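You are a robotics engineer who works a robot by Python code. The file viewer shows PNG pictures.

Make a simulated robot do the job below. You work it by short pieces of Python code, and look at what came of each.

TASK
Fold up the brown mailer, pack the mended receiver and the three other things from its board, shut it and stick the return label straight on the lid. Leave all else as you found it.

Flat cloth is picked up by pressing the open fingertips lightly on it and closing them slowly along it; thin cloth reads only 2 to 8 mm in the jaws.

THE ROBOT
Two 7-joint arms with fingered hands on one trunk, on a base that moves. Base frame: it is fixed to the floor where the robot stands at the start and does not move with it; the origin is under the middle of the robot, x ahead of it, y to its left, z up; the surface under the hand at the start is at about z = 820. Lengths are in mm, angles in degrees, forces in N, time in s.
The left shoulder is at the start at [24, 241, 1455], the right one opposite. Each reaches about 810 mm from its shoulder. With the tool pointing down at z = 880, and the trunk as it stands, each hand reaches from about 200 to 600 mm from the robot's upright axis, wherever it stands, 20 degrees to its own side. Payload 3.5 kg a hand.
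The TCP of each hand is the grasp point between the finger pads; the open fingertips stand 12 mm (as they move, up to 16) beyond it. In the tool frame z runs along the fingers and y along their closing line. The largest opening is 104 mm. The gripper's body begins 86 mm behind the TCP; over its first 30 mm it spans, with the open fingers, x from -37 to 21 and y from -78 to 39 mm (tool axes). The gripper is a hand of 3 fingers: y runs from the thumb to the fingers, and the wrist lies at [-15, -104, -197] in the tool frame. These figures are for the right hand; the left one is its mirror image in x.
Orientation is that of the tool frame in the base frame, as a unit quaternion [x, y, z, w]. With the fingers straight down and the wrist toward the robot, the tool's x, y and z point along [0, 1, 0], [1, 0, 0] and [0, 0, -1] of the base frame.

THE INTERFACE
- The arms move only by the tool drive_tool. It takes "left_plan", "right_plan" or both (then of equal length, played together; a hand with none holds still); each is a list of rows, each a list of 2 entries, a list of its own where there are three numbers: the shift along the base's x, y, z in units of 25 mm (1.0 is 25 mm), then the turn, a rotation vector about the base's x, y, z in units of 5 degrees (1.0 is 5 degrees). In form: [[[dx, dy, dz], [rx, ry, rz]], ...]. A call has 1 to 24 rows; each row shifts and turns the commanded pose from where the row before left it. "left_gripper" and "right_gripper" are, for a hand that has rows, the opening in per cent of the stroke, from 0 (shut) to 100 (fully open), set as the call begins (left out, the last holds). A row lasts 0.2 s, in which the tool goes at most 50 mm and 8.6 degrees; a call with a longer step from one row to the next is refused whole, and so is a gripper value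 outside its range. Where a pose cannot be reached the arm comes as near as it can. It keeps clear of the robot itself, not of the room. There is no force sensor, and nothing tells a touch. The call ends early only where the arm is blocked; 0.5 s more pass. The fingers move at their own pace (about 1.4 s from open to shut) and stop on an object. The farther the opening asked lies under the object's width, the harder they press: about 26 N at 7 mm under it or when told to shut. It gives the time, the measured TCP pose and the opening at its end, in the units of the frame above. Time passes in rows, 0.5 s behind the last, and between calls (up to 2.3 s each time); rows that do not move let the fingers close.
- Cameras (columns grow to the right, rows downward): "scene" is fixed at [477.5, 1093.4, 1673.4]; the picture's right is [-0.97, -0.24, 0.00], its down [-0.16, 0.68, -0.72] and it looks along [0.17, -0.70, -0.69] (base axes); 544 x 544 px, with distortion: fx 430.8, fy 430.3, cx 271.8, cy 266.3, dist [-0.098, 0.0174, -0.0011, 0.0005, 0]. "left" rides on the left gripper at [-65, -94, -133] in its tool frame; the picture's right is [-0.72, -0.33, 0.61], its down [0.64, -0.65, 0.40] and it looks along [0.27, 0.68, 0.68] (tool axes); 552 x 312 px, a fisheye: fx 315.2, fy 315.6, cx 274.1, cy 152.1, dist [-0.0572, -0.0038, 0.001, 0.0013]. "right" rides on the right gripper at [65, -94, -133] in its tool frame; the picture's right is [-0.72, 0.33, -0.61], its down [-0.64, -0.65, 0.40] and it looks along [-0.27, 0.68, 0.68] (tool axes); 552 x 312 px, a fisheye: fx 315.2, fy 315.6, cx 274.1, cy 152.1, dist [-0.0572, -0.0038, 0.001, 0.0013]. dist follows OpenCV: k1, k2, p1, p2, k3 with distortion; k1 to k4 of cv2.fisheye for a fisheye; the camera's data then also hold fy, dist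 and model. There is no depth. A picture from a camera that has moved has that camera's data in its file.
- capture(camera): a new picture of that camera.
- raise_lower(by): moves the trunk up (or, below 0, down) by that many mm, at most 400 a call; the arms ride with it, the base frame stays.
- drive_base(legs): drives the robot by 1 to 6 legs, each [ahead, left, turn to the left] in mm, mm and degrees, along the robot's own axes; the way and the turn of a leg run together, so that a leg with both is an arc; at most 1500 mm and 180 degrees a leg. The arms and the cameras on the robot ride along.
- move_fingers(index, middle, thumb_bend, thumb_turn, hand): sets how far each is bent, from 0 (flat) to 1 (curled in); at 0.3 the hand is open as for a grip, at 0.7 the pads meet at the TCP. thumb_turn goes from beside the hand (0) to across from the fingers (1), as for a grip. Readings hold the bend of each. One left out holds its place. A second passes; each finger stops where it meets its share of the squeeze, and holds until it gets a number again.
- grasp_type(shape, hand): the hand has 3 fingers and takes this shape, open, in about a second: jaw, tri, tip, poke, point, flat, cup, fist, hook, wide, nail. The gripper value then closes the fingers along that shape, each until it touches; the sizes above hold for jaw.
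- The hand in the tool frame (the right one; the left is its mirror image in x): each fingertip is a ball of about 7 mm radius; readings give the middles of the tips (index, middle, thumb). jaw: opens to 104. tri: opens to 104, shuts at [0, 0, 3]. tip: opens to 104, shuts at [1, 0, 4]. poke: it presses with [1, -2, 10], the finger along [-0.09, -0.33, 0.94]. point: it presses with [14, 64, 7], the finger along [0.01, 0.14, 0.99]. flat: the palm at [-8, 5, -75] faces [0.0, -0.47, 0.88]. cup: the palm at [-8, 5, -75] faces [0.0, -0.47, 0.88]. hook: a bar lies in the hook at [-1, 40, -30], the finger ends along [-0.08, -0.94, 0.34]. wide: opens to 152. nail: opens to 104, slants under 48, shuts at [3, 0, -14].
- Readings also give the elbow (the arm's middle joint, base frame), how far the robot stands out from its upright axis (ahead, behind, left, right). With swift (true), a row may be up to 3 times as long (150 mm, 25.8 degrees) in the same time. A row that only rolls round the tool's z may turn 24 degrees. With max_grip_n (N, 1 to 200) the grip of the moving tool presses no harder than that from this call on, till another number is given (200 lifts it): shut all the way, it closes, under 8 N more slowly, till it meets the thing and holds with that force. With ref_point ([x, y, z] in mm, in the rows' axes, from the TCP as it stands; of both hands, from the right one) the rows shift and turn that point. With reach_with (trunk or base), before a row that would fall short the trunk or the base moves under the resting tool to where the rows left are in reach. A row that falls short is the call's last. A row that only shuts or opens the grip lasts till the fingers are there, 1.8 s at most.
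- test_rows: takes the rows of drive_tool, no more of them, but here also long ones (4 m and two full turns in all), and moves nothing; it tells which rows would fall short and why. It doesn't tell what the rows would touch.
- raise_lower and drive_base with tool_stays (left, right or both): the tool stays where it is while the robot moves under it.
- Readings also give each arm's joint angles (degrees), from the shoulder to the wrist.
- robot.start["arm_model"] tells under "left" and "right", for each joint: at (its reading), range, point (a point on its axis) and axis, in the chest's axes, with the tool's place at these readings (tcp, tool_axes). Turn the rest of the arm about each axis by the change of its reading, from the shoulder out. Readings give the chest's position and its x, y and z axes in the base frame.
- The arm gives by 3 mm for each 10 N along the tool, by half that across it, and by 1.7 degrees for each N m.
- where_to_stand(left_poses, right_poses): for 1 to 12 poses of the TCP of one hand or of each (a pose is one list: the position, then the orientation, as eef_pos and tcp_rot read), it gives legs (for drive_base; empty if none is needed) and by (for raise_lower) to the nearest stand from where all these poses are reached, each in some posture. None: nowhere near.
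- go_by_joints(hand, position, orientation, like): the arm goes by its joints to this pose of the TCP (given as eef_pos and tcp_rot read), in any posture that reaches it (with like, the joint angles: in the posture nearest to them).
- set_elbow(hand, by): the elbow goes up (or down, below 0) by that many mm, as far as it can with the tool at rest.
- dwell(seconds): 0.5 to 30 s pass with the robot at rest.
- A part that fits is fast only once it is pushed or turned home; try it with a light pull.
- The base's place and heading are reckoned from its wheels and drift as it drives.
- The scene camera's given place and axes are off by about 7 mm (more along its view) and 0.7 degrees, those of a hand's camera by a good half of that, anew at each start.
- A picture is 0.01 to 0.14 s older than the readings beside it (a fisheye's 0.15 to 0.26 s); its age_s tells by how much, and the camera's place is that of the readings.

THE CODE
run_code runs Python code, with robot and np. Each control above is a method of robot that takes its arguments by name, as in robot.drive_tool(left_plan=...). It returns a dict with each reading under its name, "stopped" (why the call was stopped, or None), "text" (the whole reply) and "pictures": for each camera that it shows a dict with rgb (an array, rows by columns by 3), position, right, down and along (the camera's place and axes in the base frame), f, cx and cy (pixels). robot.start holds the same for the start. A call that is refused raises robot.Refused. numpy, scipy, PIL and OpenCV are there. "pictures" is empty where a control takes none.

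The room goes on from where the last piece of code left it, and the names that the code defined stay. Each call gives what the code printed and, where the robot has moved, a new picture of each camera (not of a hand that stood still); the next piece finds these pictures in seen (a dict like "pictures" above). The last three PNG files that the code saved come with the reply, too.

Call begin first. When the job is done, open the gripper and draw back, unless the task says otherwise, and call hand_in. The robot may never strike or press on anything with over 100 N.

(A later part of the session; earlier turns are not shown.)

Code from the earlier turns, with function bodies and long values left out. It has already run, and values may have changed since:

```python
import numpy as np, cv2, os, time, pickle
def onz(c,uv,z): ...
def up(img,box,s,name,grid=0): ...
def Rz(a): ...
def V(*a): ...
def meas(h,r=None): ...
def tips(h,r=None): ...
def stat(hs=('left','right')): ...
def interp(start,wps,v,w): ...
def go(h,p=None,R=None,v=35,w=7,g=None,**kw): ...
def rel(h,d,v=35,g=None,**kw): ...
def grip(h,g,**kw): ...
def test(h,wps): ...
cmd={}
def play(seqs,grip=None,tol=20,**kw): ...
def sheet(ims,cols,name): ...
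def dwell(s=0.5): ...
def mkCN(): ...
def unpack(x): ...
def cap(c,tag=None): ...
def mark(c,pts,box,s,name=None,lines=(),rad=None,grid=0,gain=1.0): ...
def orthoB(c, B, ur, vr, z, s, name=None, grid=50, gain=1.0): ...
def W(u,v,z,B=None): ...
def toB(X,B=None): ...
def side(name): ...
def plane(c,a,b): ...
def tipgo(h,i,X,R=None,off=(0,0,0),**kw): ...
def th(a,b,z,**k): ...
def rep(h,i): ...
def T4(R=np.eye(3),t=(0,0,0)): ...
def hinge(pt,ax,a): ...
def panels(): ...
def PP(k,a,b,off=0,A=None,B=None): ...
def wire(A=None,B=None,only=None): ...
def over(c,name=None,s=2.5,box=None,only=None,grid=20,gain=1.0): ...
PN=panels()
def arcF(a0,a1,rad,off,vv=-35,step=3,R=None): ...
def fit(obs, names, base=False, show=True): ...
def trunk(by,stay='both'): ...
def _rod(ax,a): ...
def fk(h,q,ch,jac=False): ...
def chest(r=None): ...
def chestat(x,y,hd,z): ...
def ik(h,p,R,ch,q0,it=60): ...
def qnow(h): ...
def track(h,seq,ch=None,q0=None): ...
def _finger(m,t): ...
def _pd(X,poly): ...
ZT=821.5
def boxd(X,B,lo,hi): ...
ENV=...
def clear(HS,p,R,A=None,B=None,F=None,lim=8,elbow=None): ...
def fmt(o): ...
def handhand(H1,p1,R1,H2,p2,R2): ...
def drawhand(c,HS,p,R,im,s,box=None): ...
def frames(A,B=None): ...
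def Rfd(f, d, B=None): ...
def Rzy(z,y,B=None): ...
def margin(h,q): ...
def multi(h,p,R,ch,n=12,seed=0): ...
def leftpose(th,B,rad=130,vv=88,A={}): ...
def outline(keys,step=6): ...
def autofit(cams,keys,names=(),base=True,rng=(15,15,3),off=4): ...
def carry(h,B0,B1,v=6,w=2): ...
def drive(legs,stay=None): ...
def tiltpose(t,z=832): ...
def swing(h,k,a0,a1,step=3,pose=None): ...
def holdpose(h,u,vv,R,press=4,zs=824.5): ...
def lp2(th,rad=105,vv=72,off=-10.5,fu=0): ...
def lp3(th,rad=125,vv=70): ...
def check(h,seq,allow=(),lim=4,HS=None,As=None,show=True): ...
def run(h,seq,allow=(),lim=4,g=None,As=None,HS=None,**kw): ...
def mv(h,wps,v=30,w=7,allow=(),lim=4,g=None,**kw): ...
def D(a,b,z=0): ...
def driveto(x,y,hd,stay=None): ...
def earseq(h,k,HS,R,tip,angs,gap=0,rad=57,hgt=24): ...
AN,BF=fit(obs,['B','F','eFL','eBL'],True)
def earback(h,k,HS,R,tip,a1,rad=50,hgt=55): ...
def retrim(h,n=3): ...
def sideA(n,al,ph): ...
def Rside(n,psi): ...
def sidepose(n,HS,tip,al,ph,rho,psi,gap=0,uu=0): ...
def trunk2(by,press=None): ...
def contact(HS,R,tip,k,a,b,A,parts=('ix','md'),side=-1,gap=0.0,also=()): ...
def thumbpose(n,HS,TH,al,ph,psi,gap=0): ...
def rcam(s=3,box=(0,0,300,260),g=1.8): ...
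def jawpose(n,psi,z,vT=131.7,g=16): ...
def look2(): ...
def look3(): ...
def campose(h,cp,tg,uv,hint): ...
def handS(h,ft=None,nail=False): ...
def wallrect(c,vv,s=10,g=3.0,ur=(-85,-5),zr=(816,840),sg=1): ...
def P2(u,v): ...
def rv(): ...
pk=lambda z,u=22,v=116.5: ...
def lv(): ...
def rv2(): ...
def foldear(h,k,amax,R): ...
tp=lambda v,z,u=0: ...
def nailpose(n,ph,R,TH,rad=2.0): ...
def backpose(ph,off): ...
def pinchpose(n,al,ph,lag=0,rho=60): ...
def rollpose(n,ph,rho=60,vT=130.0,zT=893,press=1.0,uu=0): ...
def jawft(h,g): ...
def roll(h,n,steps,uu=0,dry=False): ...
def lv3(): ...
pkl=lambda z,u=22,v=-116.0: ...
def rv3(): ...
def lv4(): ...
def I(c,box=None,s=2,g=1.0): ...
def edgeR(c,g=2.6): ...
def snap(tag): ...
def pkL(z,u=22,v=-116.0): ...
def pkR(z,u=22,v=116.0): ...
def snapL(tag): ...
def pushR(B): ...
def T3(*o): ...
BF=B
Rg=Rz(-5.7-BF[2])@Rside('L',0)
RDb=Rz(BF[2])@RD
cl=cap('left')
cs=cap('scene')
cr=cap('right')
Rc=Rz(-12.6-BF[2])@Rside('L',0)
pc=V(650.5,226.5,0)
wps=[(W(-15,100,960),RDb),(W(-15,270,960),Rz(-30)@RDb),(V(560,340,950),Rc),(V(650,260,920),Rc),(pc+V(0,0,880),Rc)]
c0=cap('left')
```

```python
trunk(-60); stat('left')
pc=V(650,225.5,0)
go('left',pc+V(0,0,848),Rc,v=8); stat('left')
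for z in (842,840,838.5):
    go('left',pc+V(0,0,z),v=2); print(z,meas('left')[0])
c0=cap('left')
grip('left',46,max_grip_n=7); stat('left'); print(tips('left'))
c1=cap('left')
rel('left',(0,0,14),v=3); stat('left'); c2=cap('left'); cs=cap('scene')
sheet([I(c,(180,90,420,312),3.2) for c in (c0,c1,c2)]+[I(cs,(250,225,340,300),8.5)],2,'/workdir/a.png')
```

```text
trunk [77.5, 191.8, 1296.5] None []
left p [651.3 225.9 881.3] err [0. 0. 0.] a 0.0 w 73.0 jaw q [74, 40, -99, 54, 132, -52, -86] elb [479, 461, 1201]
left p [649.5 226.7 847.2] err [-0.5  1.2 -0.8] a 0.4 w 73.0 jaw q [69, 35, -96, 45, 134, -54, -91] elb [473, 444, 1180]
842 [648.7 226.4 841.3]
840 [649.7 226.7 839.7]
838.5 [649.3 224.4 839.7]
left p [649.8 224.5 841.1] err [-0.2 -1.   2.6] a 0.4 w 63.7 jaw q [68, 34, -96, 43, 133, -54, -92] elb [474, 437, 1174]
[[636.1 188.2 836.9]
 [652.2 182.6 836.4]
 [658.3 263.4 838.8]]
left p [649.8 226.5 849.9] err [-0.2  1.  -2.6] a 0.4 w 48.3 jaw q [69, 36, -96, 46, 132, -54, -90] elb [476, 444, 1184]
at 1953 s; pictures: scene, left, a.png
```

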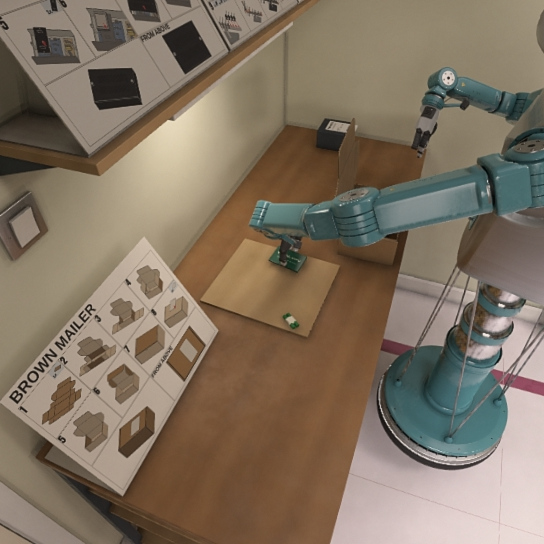

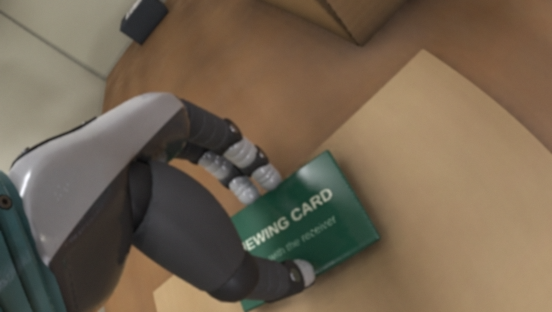

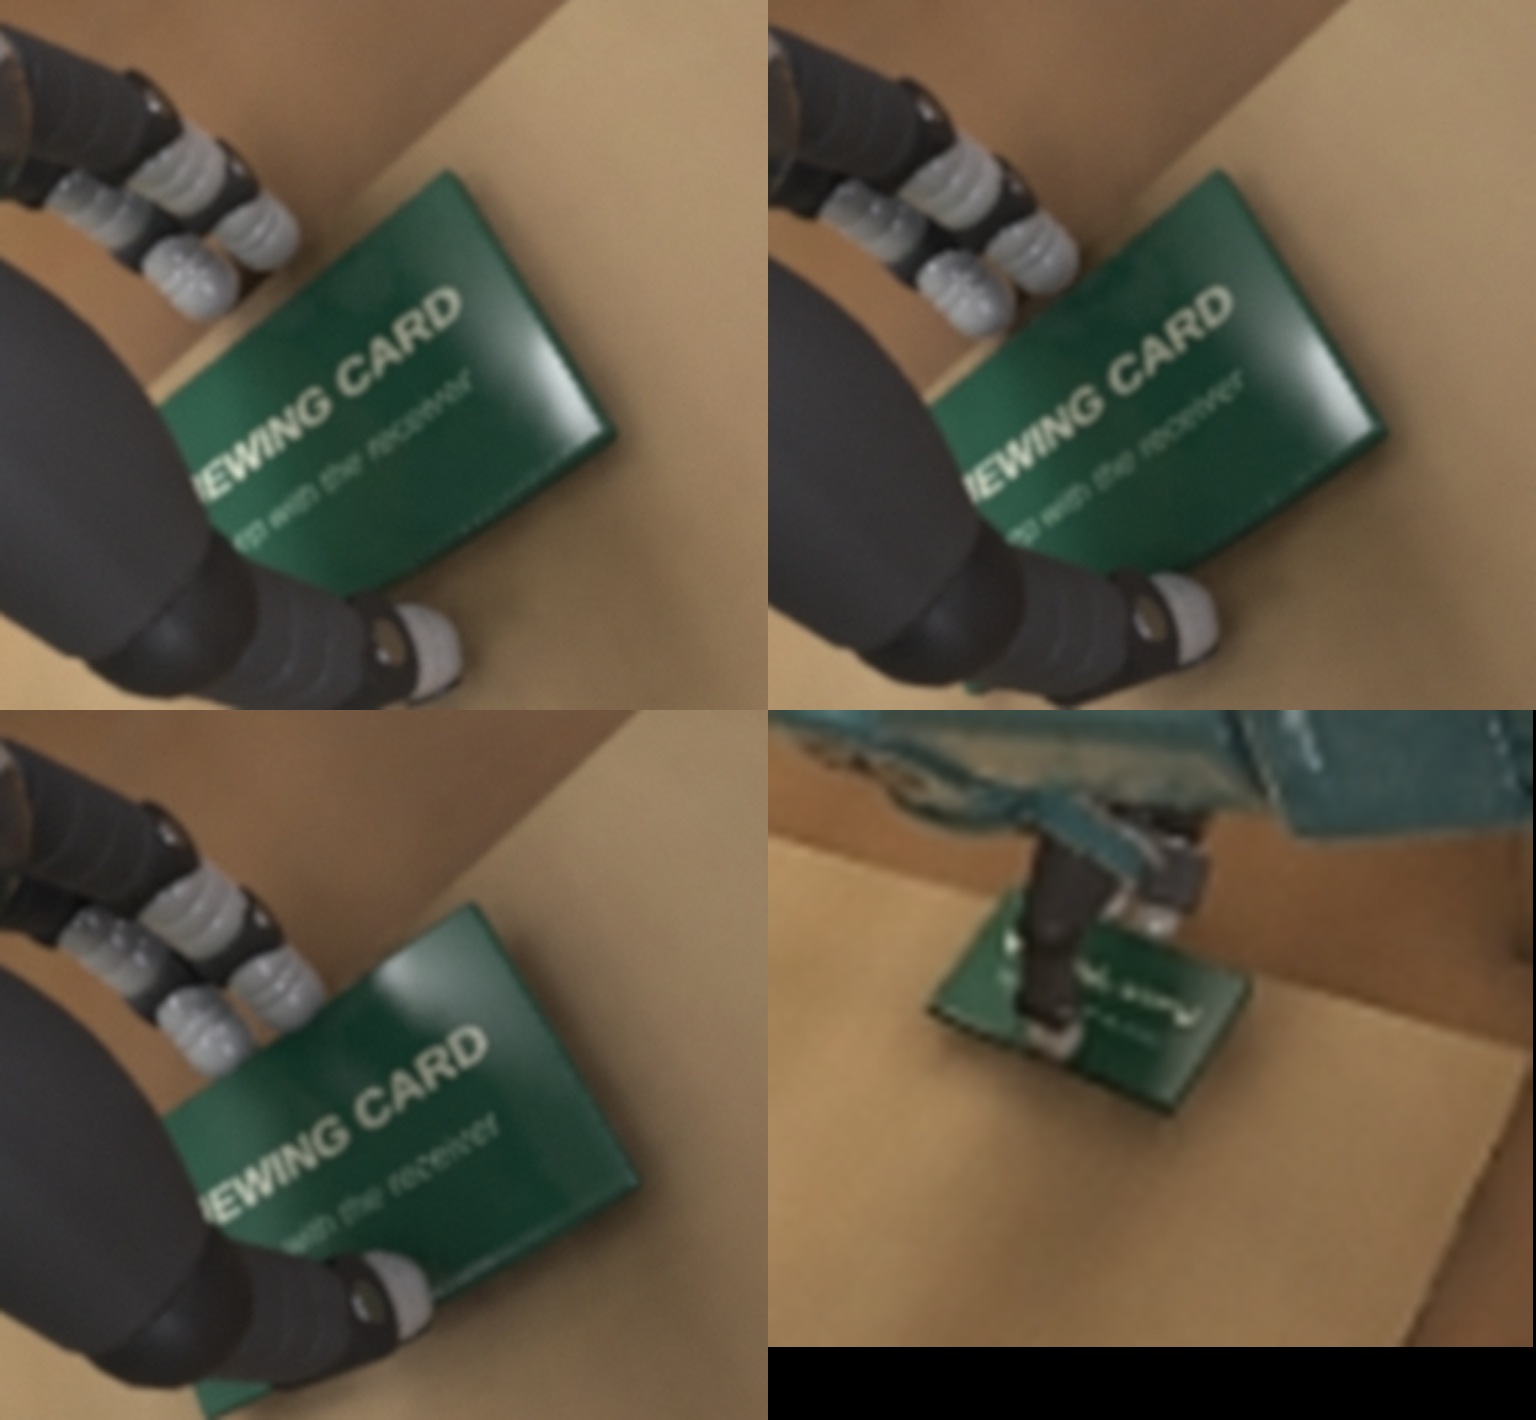

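```python
dwell(0.5); cl=cap('left'); cs=cap('scene'); cr=cap('right')
print(tips('left'))
for c,uv in ((c2,(180+472/3.2,90+(902-710)/3.2)),(c2,(180+638/3.2,90+(1182-710)/3.2)),(c2,(180+207/3.2,90+(1418-710)/3.2))): print(onz(c,uv,833.5),onz(c,uv,840))
orthoB(cl,V(0,0,0),(580,720),(160,300),833.5,6,'/workdir/a.png',grid=10)
orthoB(cs,V(0,0,0),(480,820),(140,490),828.3,2.5,'/workdir/b.png',grid=20)
```

```text
[[637.3 199.5 845.6]
 [653.9 193.8 845.4]
 [657.1 260.9 846.1]]
[[600.8 207.8 833.5]] [[600.8 213.1 840. ]]
[[616.7 272.2 833.5]] [[616.1 274.7 840. ]]
[[709.5 245.4 833.5]] [[704.9 249.  840. ]]
at 1953 s; pictures: scene, a.png, b.png
```

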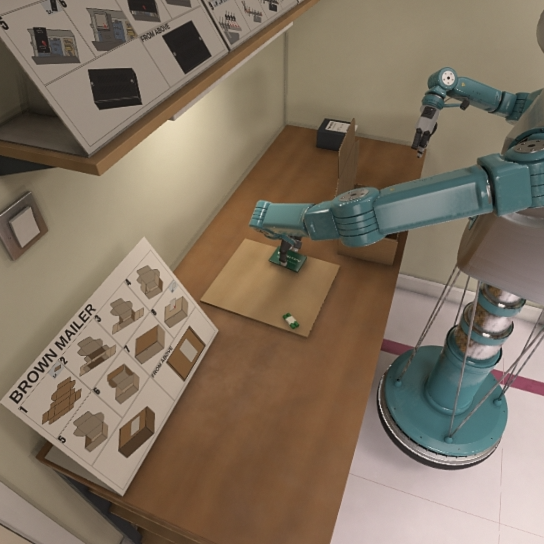

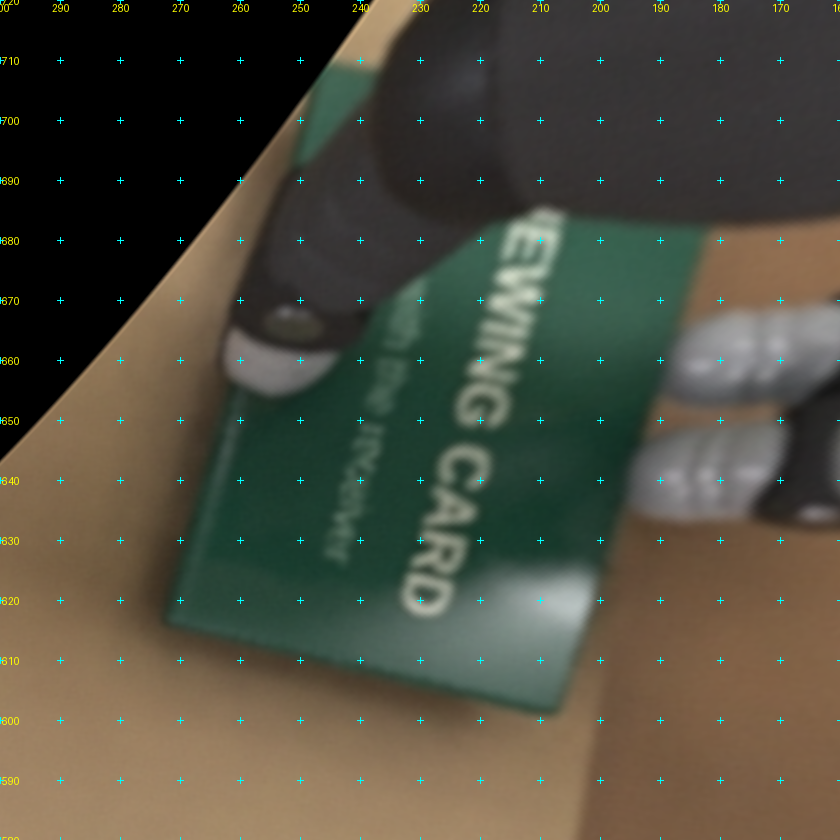

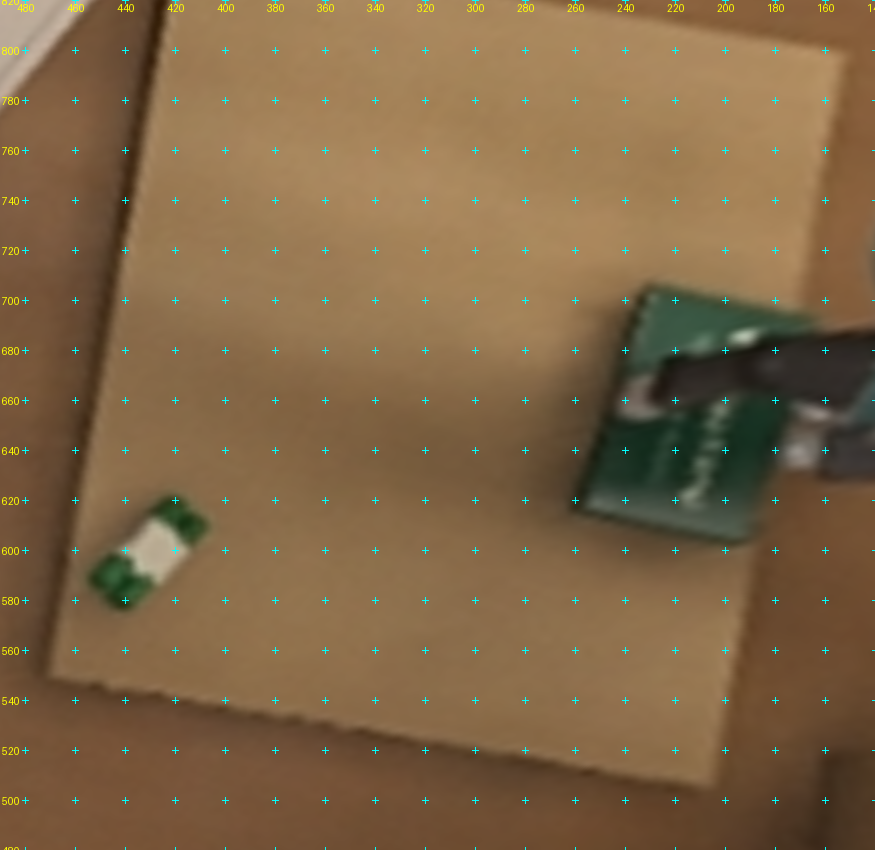

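```python
go('left',V(650,232,847),v=3); go('left',V(650,232,844.5),v=2); stat('left')
grip('left',72,max_grip_n=200); dwell(0.5); stat('left')
go('left',V(650,232,870),v=8); dwell(0.5)
c0=cap('left'); orthoB(c0,V(0,0,0),(580,720),(160,300),833.5,6,'/workdir/a.png',grid=10)
```

```text
left p [649.6 231.8 844.1] err [-0.4 -0.2 -0.4] a 0.4 w 48.0 jaw q [68, 36, -95, 45, 133, -54, -92] elb [471, 446, 1180]
left p [648.7 232.1 844.7] err [-1.3  0.1  0.2] a 0.5 w 77.1 jaw q [68, 36, -95, 45, 132, -54, -92] elb [471, 446, 1180]
at 1959 s; pictures: scene, left, a.png
```

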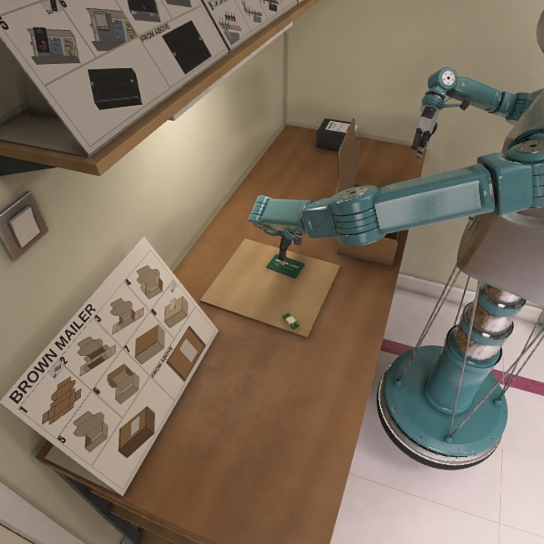

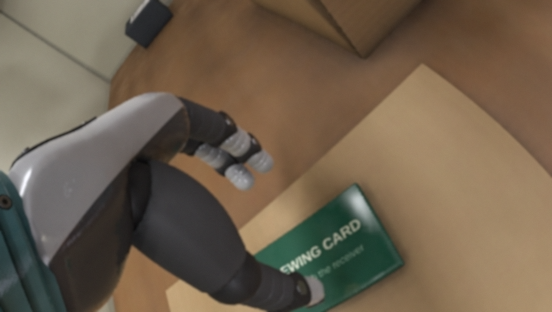

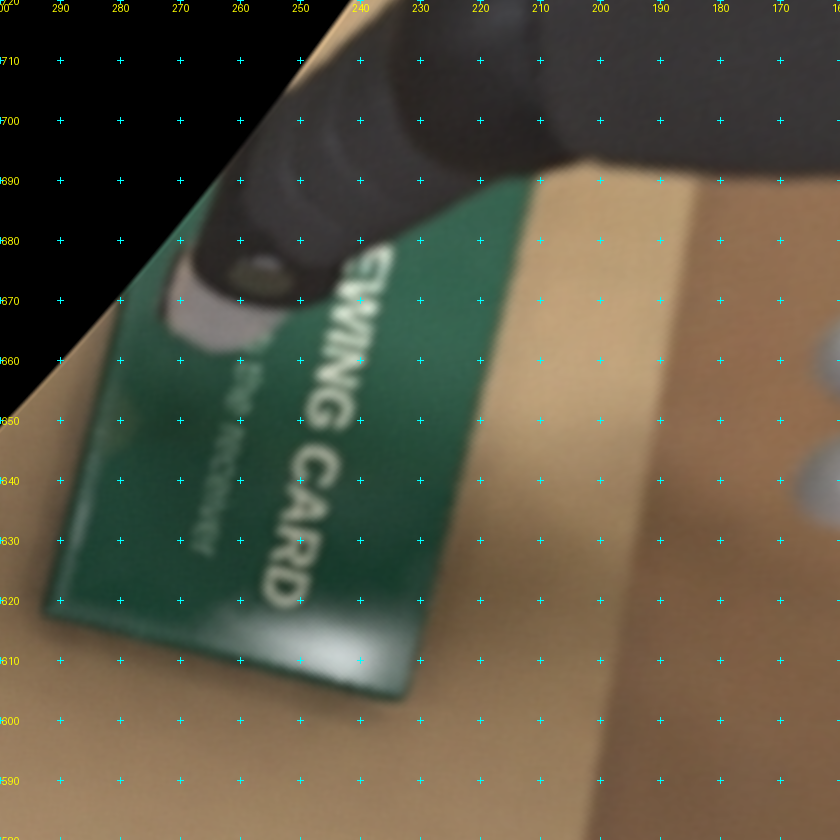

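```python
Rc=Rz(-13.8-BF[2])@Rside('L',0); pc=V(654,251.3,0)
go('left',pc+V(0,0,850),Rc,v=8,g=67); dwell(0.5); stat('left')
e=meas('left')[0]-cmd['left'][0]; e[2]=0
for z in (843,841,840):
    go('left',pc-e+V(0,0,z),v=2); print(z,meas('left')[0])
c0=cap('left')
grip('left',44,max_grip_n=14); play({'left':[cmd['left']]*3}); stat('left'); print(tips('left'))
c1=cap('left')
rel('left',(0,0,12),v=3); stat('left'); dwell(0.5); c2=cap('left'); cs=cap('scene'); stat('left')
sheet([I(c,(180,90,420,312),3.2) for c in (c0,c1,c2)]+[I(cs,(250,225,340,300),8.5)],2,'/workdir/a.png')
```

```text
left p [652.4 252.1 848. ] err [-1.6  0.8 -2. ] a 0.3 w 69.0 jaw q [68, 38, -96, 45, 134, -56, -95] elb [472, 455, 1180]
843 [654.7 251.2 842.6]
841 [655.  251.1 840.6]
840 [655.1 250.8 840.2]
left p [655.3 250.6 840.4] err [-0.3  0.1  0.4] a 0.2 w 58.5 jaw q [67, 36, -95, 40, 135, -58, -97] elb [469, 443, 1171]
[[640.  216.6 836.2]
 [657.  212.7 836.3]
 [663.7 285.4 837.4]]
left p [655.1 250.  850.1] err [-0.5 -0.5 -1.9] a 0.2 w 43.7 jaw q [68, 37, -95, 44, 134, -57, -95] elb [474, 447, 1182]
left p [655.1 250.1 850.1] err [-0.5 -0.4 -1.9] a 0.2 w 44.8 jaw q [68, 37, -95, 44, 134, -57, -95] elb [474, 447, 1182]
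at 1967 s; pictures: scene, left, a.png
```

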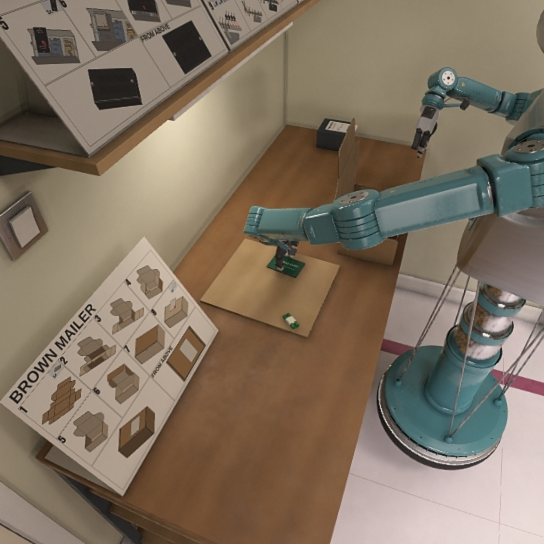

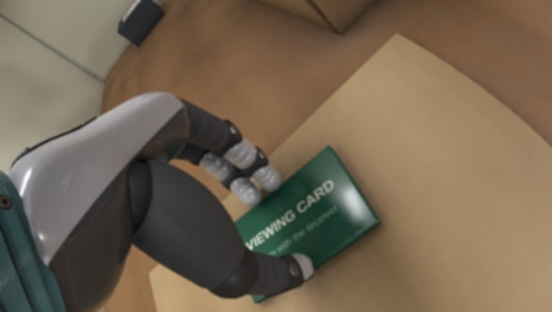

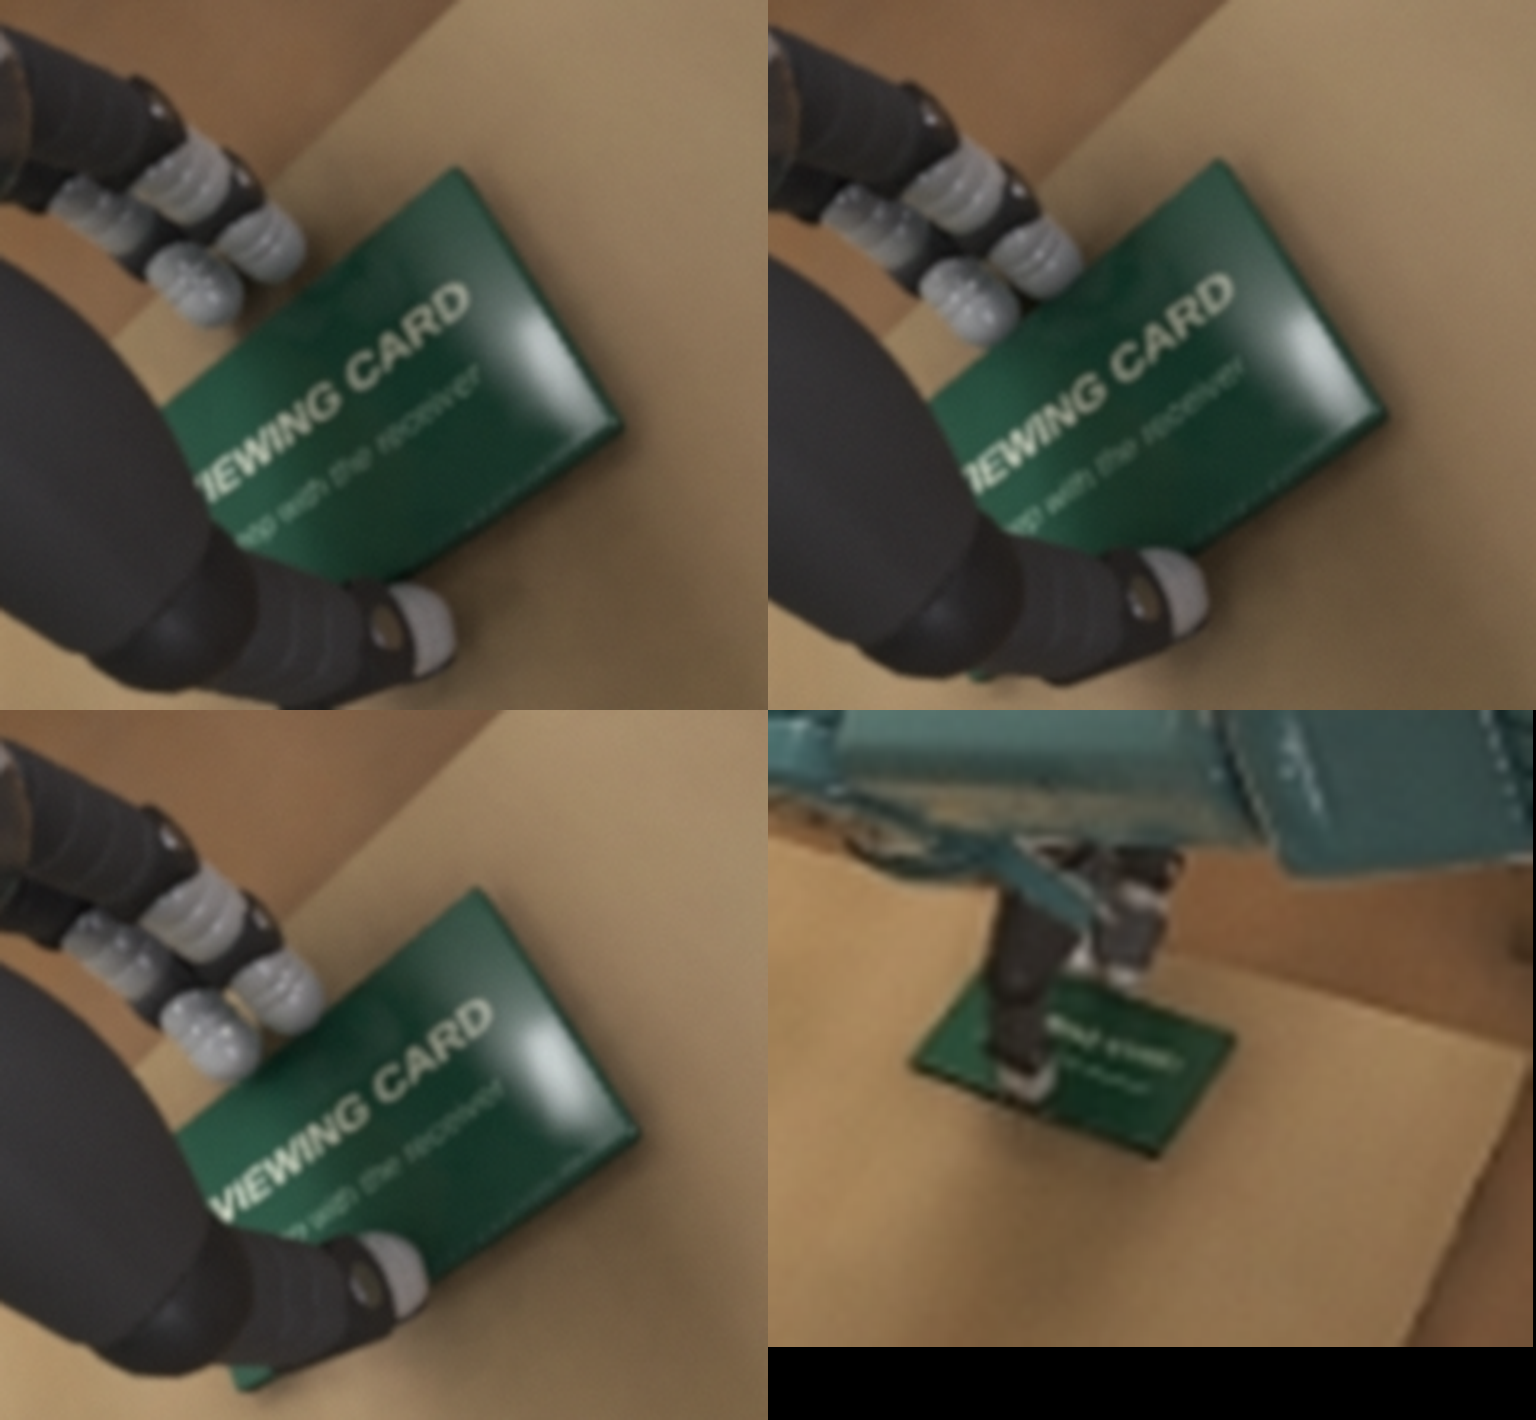

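```python
grip('left',68,max_grip_n=200); dwell(0.5)
c0=cap('left'); im0=orthoB(c0,V(0,0,0),(590,730),(190,330),833.5,5,None,grid=10)
go('left',pc-e+V(0,0,840.7),v=2); print(meas('left')[0])
grip('left',50,max_grip_n=5); play({'left':[cmd['left']]*3}); stat('left')
go('left',cmd['left'][0]+V(-40,35,0),Rz(3)@Rc,v=5); stat('left')
c1=cap('left'); im1=orthoB(c1,V(0,0,0),(540,680),(220,360),833.5,5,None,grid=10)
sheet([im0,im1],2,'/workdir/a.png')
```

```text
[654.5 250.1 840.8]
left p [654.7 249.7 840.9] err [-0.9 -0.8  0.2] a 0.4 w 57.8 jaw q [67, 36, -94, 40, 134, -58, -97] elb [472, 446, 1173]
left p [613.2 284.8 840.8] err [-2.4 -0.7  0.1] a 0.4 w 57.6 jaw q [67, 50, -98, 65, 132, -46, -89] elb [457, 518, 1194]
at 1974 s; pictures: scene, left, a.png
```

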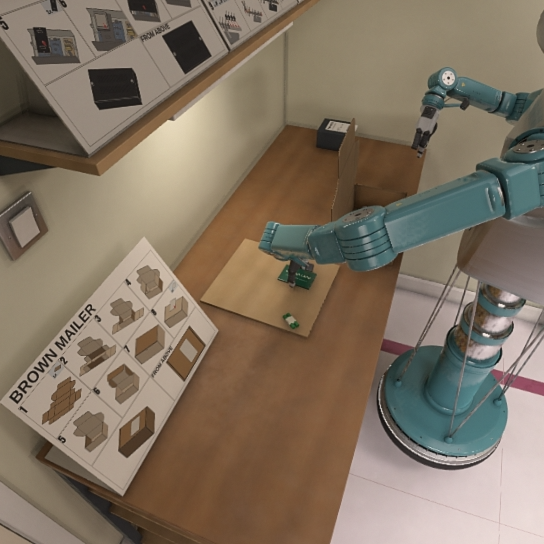

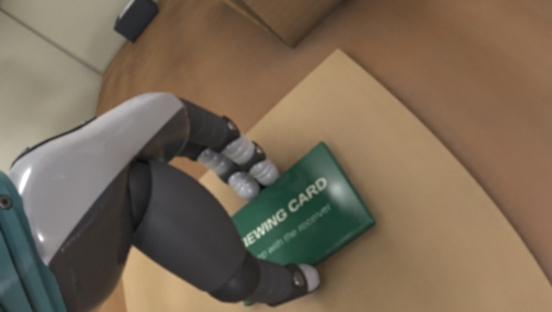

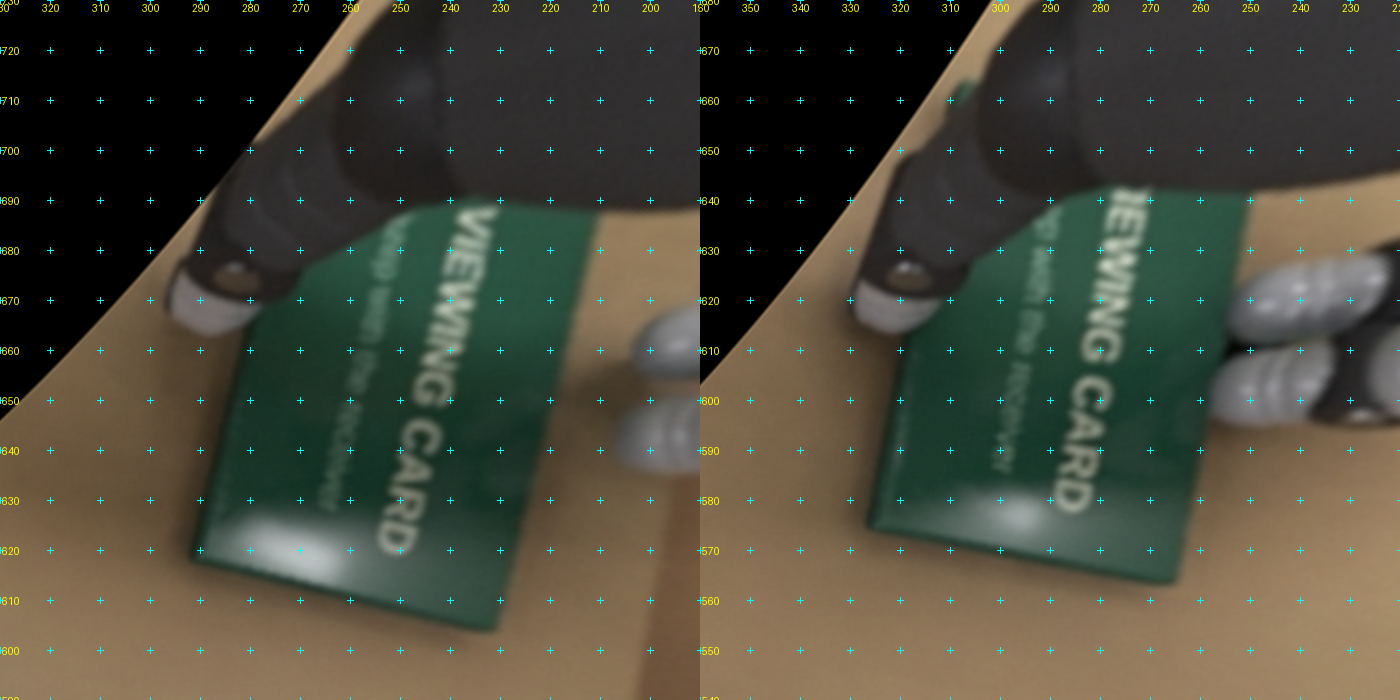

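```python
Rc2=Rz(-9.3-BF[2])@Rside('L',0)
print(check('left',interp(cmd['left'],[(V(537,330,840.7),Rc2)],5,3),allow=('board',)))
go('left',V(538.5,330,840.7),Rc2,v=5); stat('left')
grip('left',70,max_grip_n=200); rel('left',(0,0,25),v=6); dwell(0.5)
c1=cap('left'); sheet([orthoB(c1,V(0,0,0),(470,610),(260,400),z,5,None,grid=10) for z in (833.5,828.3)],2,'/workdir/a.png')
```

```text
left ik 0 margin 35 hands (440, 'ix1', 'md1') | md3/board:1 ix3/board:2 th3/board:2 md3/table:7 ix3/table:9 th3/table:9
True
left p [538.6 330.8 841.8] err [0.1 0.8 1.1] a 0.4 w 57.4 jaw q [65, 65, -102, 88, 126, -34, -83] elb [423, 587, 1215]
at 1981 s; pictures: scene, left, a.png
```

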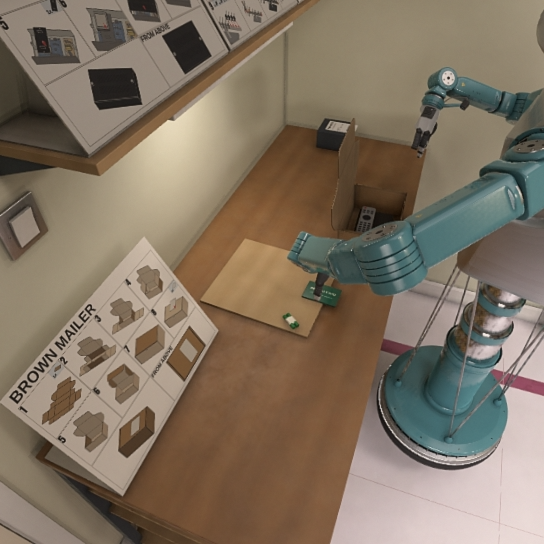

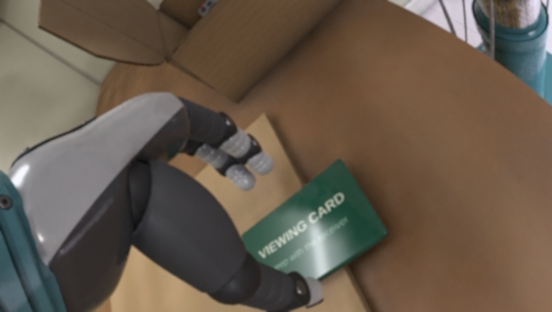

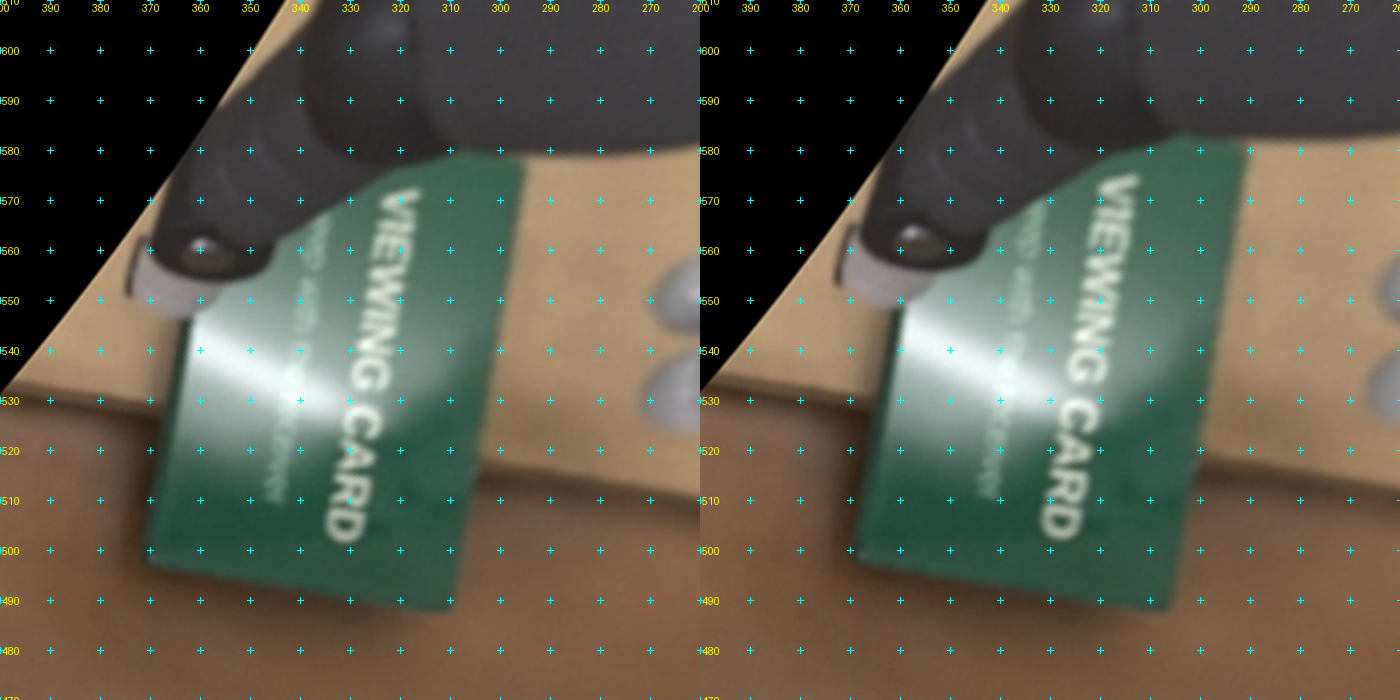

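```python
pc=V(504,338.6,0)
go('left',pc+V(0,0,850),Rc2,v=10); dwell(0.5); e=meas('left')[0]-cmd['left'][0]; print(e); e[2]=0
for z in (840,836,834.8):
    go('left',pc-e*0.7+V(0,0,z),v=3); print(z,meas('left')[0])
c0=cap('left')
grip('left',44,max_grip_n=10); play({'left':[cmd['left']]*3}); stat('left'); print(tips('left'))
c1=cap('left')
rel('left',(0,0,14),v=3); stat('left'); dwell(0.5); c2=cap('left'); cs=cap('scene'); stat('left')
sheet([I(c,(150,90,390,312),3.2) for c in (c0,c1,c2)]+[I(cs,(280,255,370,330),8.5)],2,'/workdir/a.png')
```

```text
[-1.2  2.3 -1.5]
840 [504.4 339.7 839.1]
836 [503.8 337.8 834.1]
834.8 [503.1 338.  833.8]
left p [503.2 338.  833.7] err [-1.6  1.  -1.1] a 0.4 w 57.0 jaw q [64, 68, -105, 95, 124, -29, -82] elb [410, 598, 1220]
[[491.8 305.1 830.1]
 [508.4 302.4 830. ]
 [509.2 375.8 831. ]]
left p [504.5 338.9 848.1] err [-0.3  1.9 -0.7] a 0.4 w 56.3 jaw q [66, 70, -105, 97, 122, -30, -79] elb [410, 606, 1228]
left p [504.5 338.8 848. ] err [-0.3  1.8 -0.8] a 0.4 w 56.3 jaw q [66, 70, -105, 97, 122, -30, -79] elb [410, 606, 1228]
at 1989 s; pictures: scene, left, a.png
```

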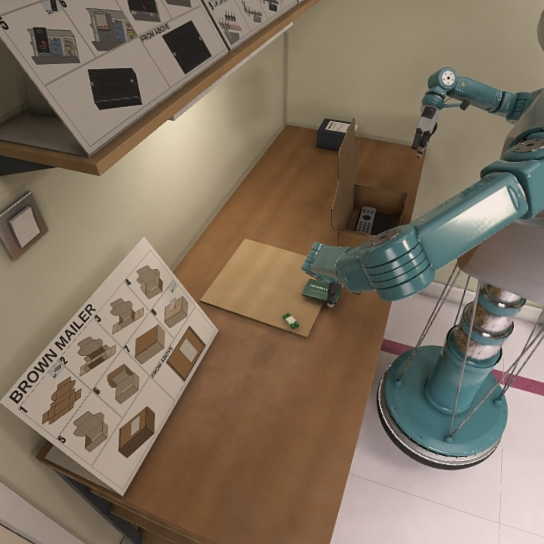

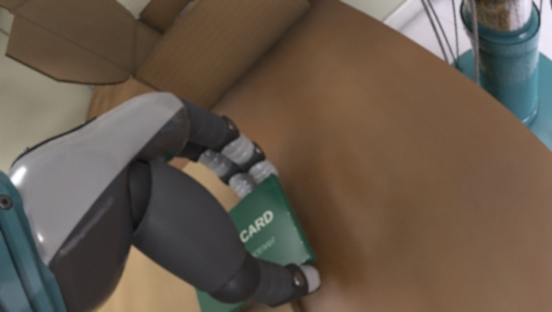

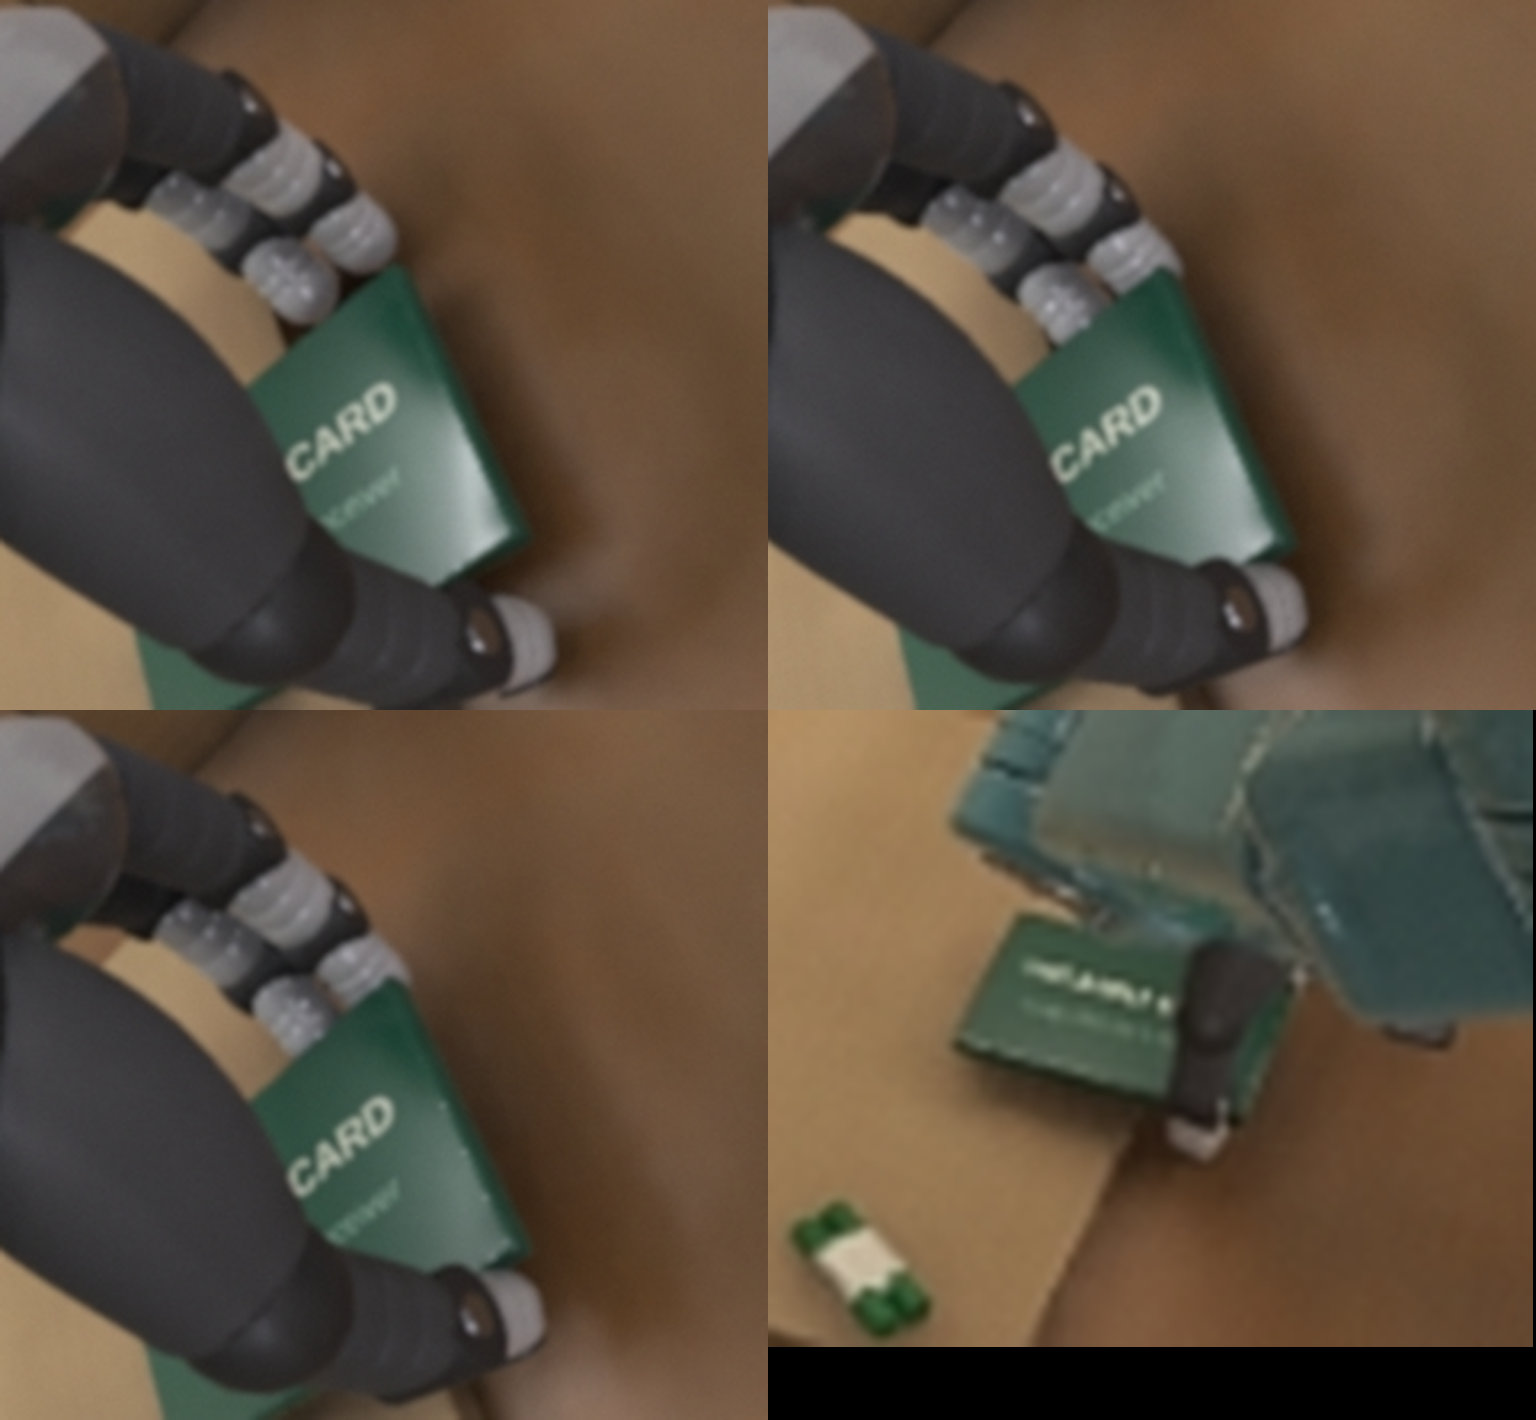

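```python
wps=[(V(490,340,900),Rc2),(W(-5,290,945),Rc2),(W(-25,200,945),Rc2),(W(-25,70,945),Rz(20)@Rg),(W(-20,-20,945),RDb),(W(10,-36,935),RDb)]
print(test('left',wps))
seq=interp(cmd['left'],wps,16,4)
cs_=np.array([[x,y,5] for x in np.linspace(-12,84,7) for y in (-30,0,30)]); F=frames(AN); w=99
for p,R in seq:
    X=p+cs_@R.T
    for k,v in PN.items():
        Y=(X-F[k][:3,3])@F[k][:3,:3]; w=min(w,_pd(Y,v[3]).min())
print('card clear',w); print(check('left',seq))
```

```text
every row is in reach
left fingertips at the last pose, as now bent (base frame): [[469.0, -5.0, 930.0], [471.0, 11.0, 930.0], [398.0, 5.0, 931.0]]
card clear 24.592730971791966
left ik 0 margin 2 hands (18, 'cam', 'ix1') | 
True
at 1989 s; pictures: scene
```

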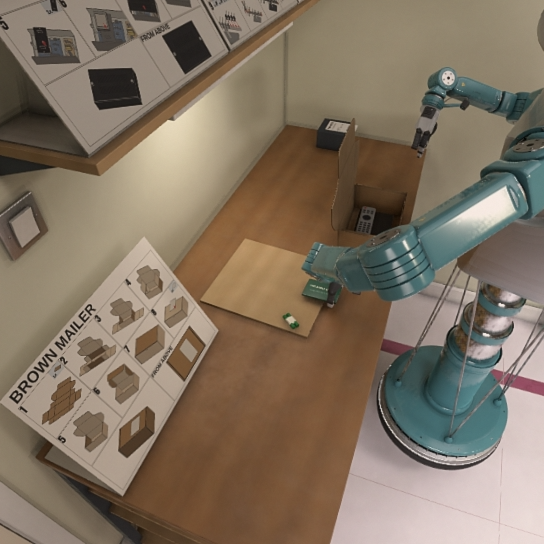

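```python
rel('right',(-5,-60,0),v=20)
run('left',seq); dwell(0.5); stat('left')
cl=cap('left'); cr=cap('right'); over(cr,'/workdir/a.png',2.5,gain=1.5); over(cl,'/workdir/b.png',2.5,gain=1.6)
```

```text
left ik 0 margin 2 hands (74, 'cam', 'ix1') | 
left p [436.    4.1 933.5] err [-0.6  1.9 -1.5] a 0.4 w 56.3 jaw q [55, 4, -81, 96, 15, -106, 98] elb [409, 296, 1109]
at 2001 s; pictures: scene, right, left, a.png, b.png
```

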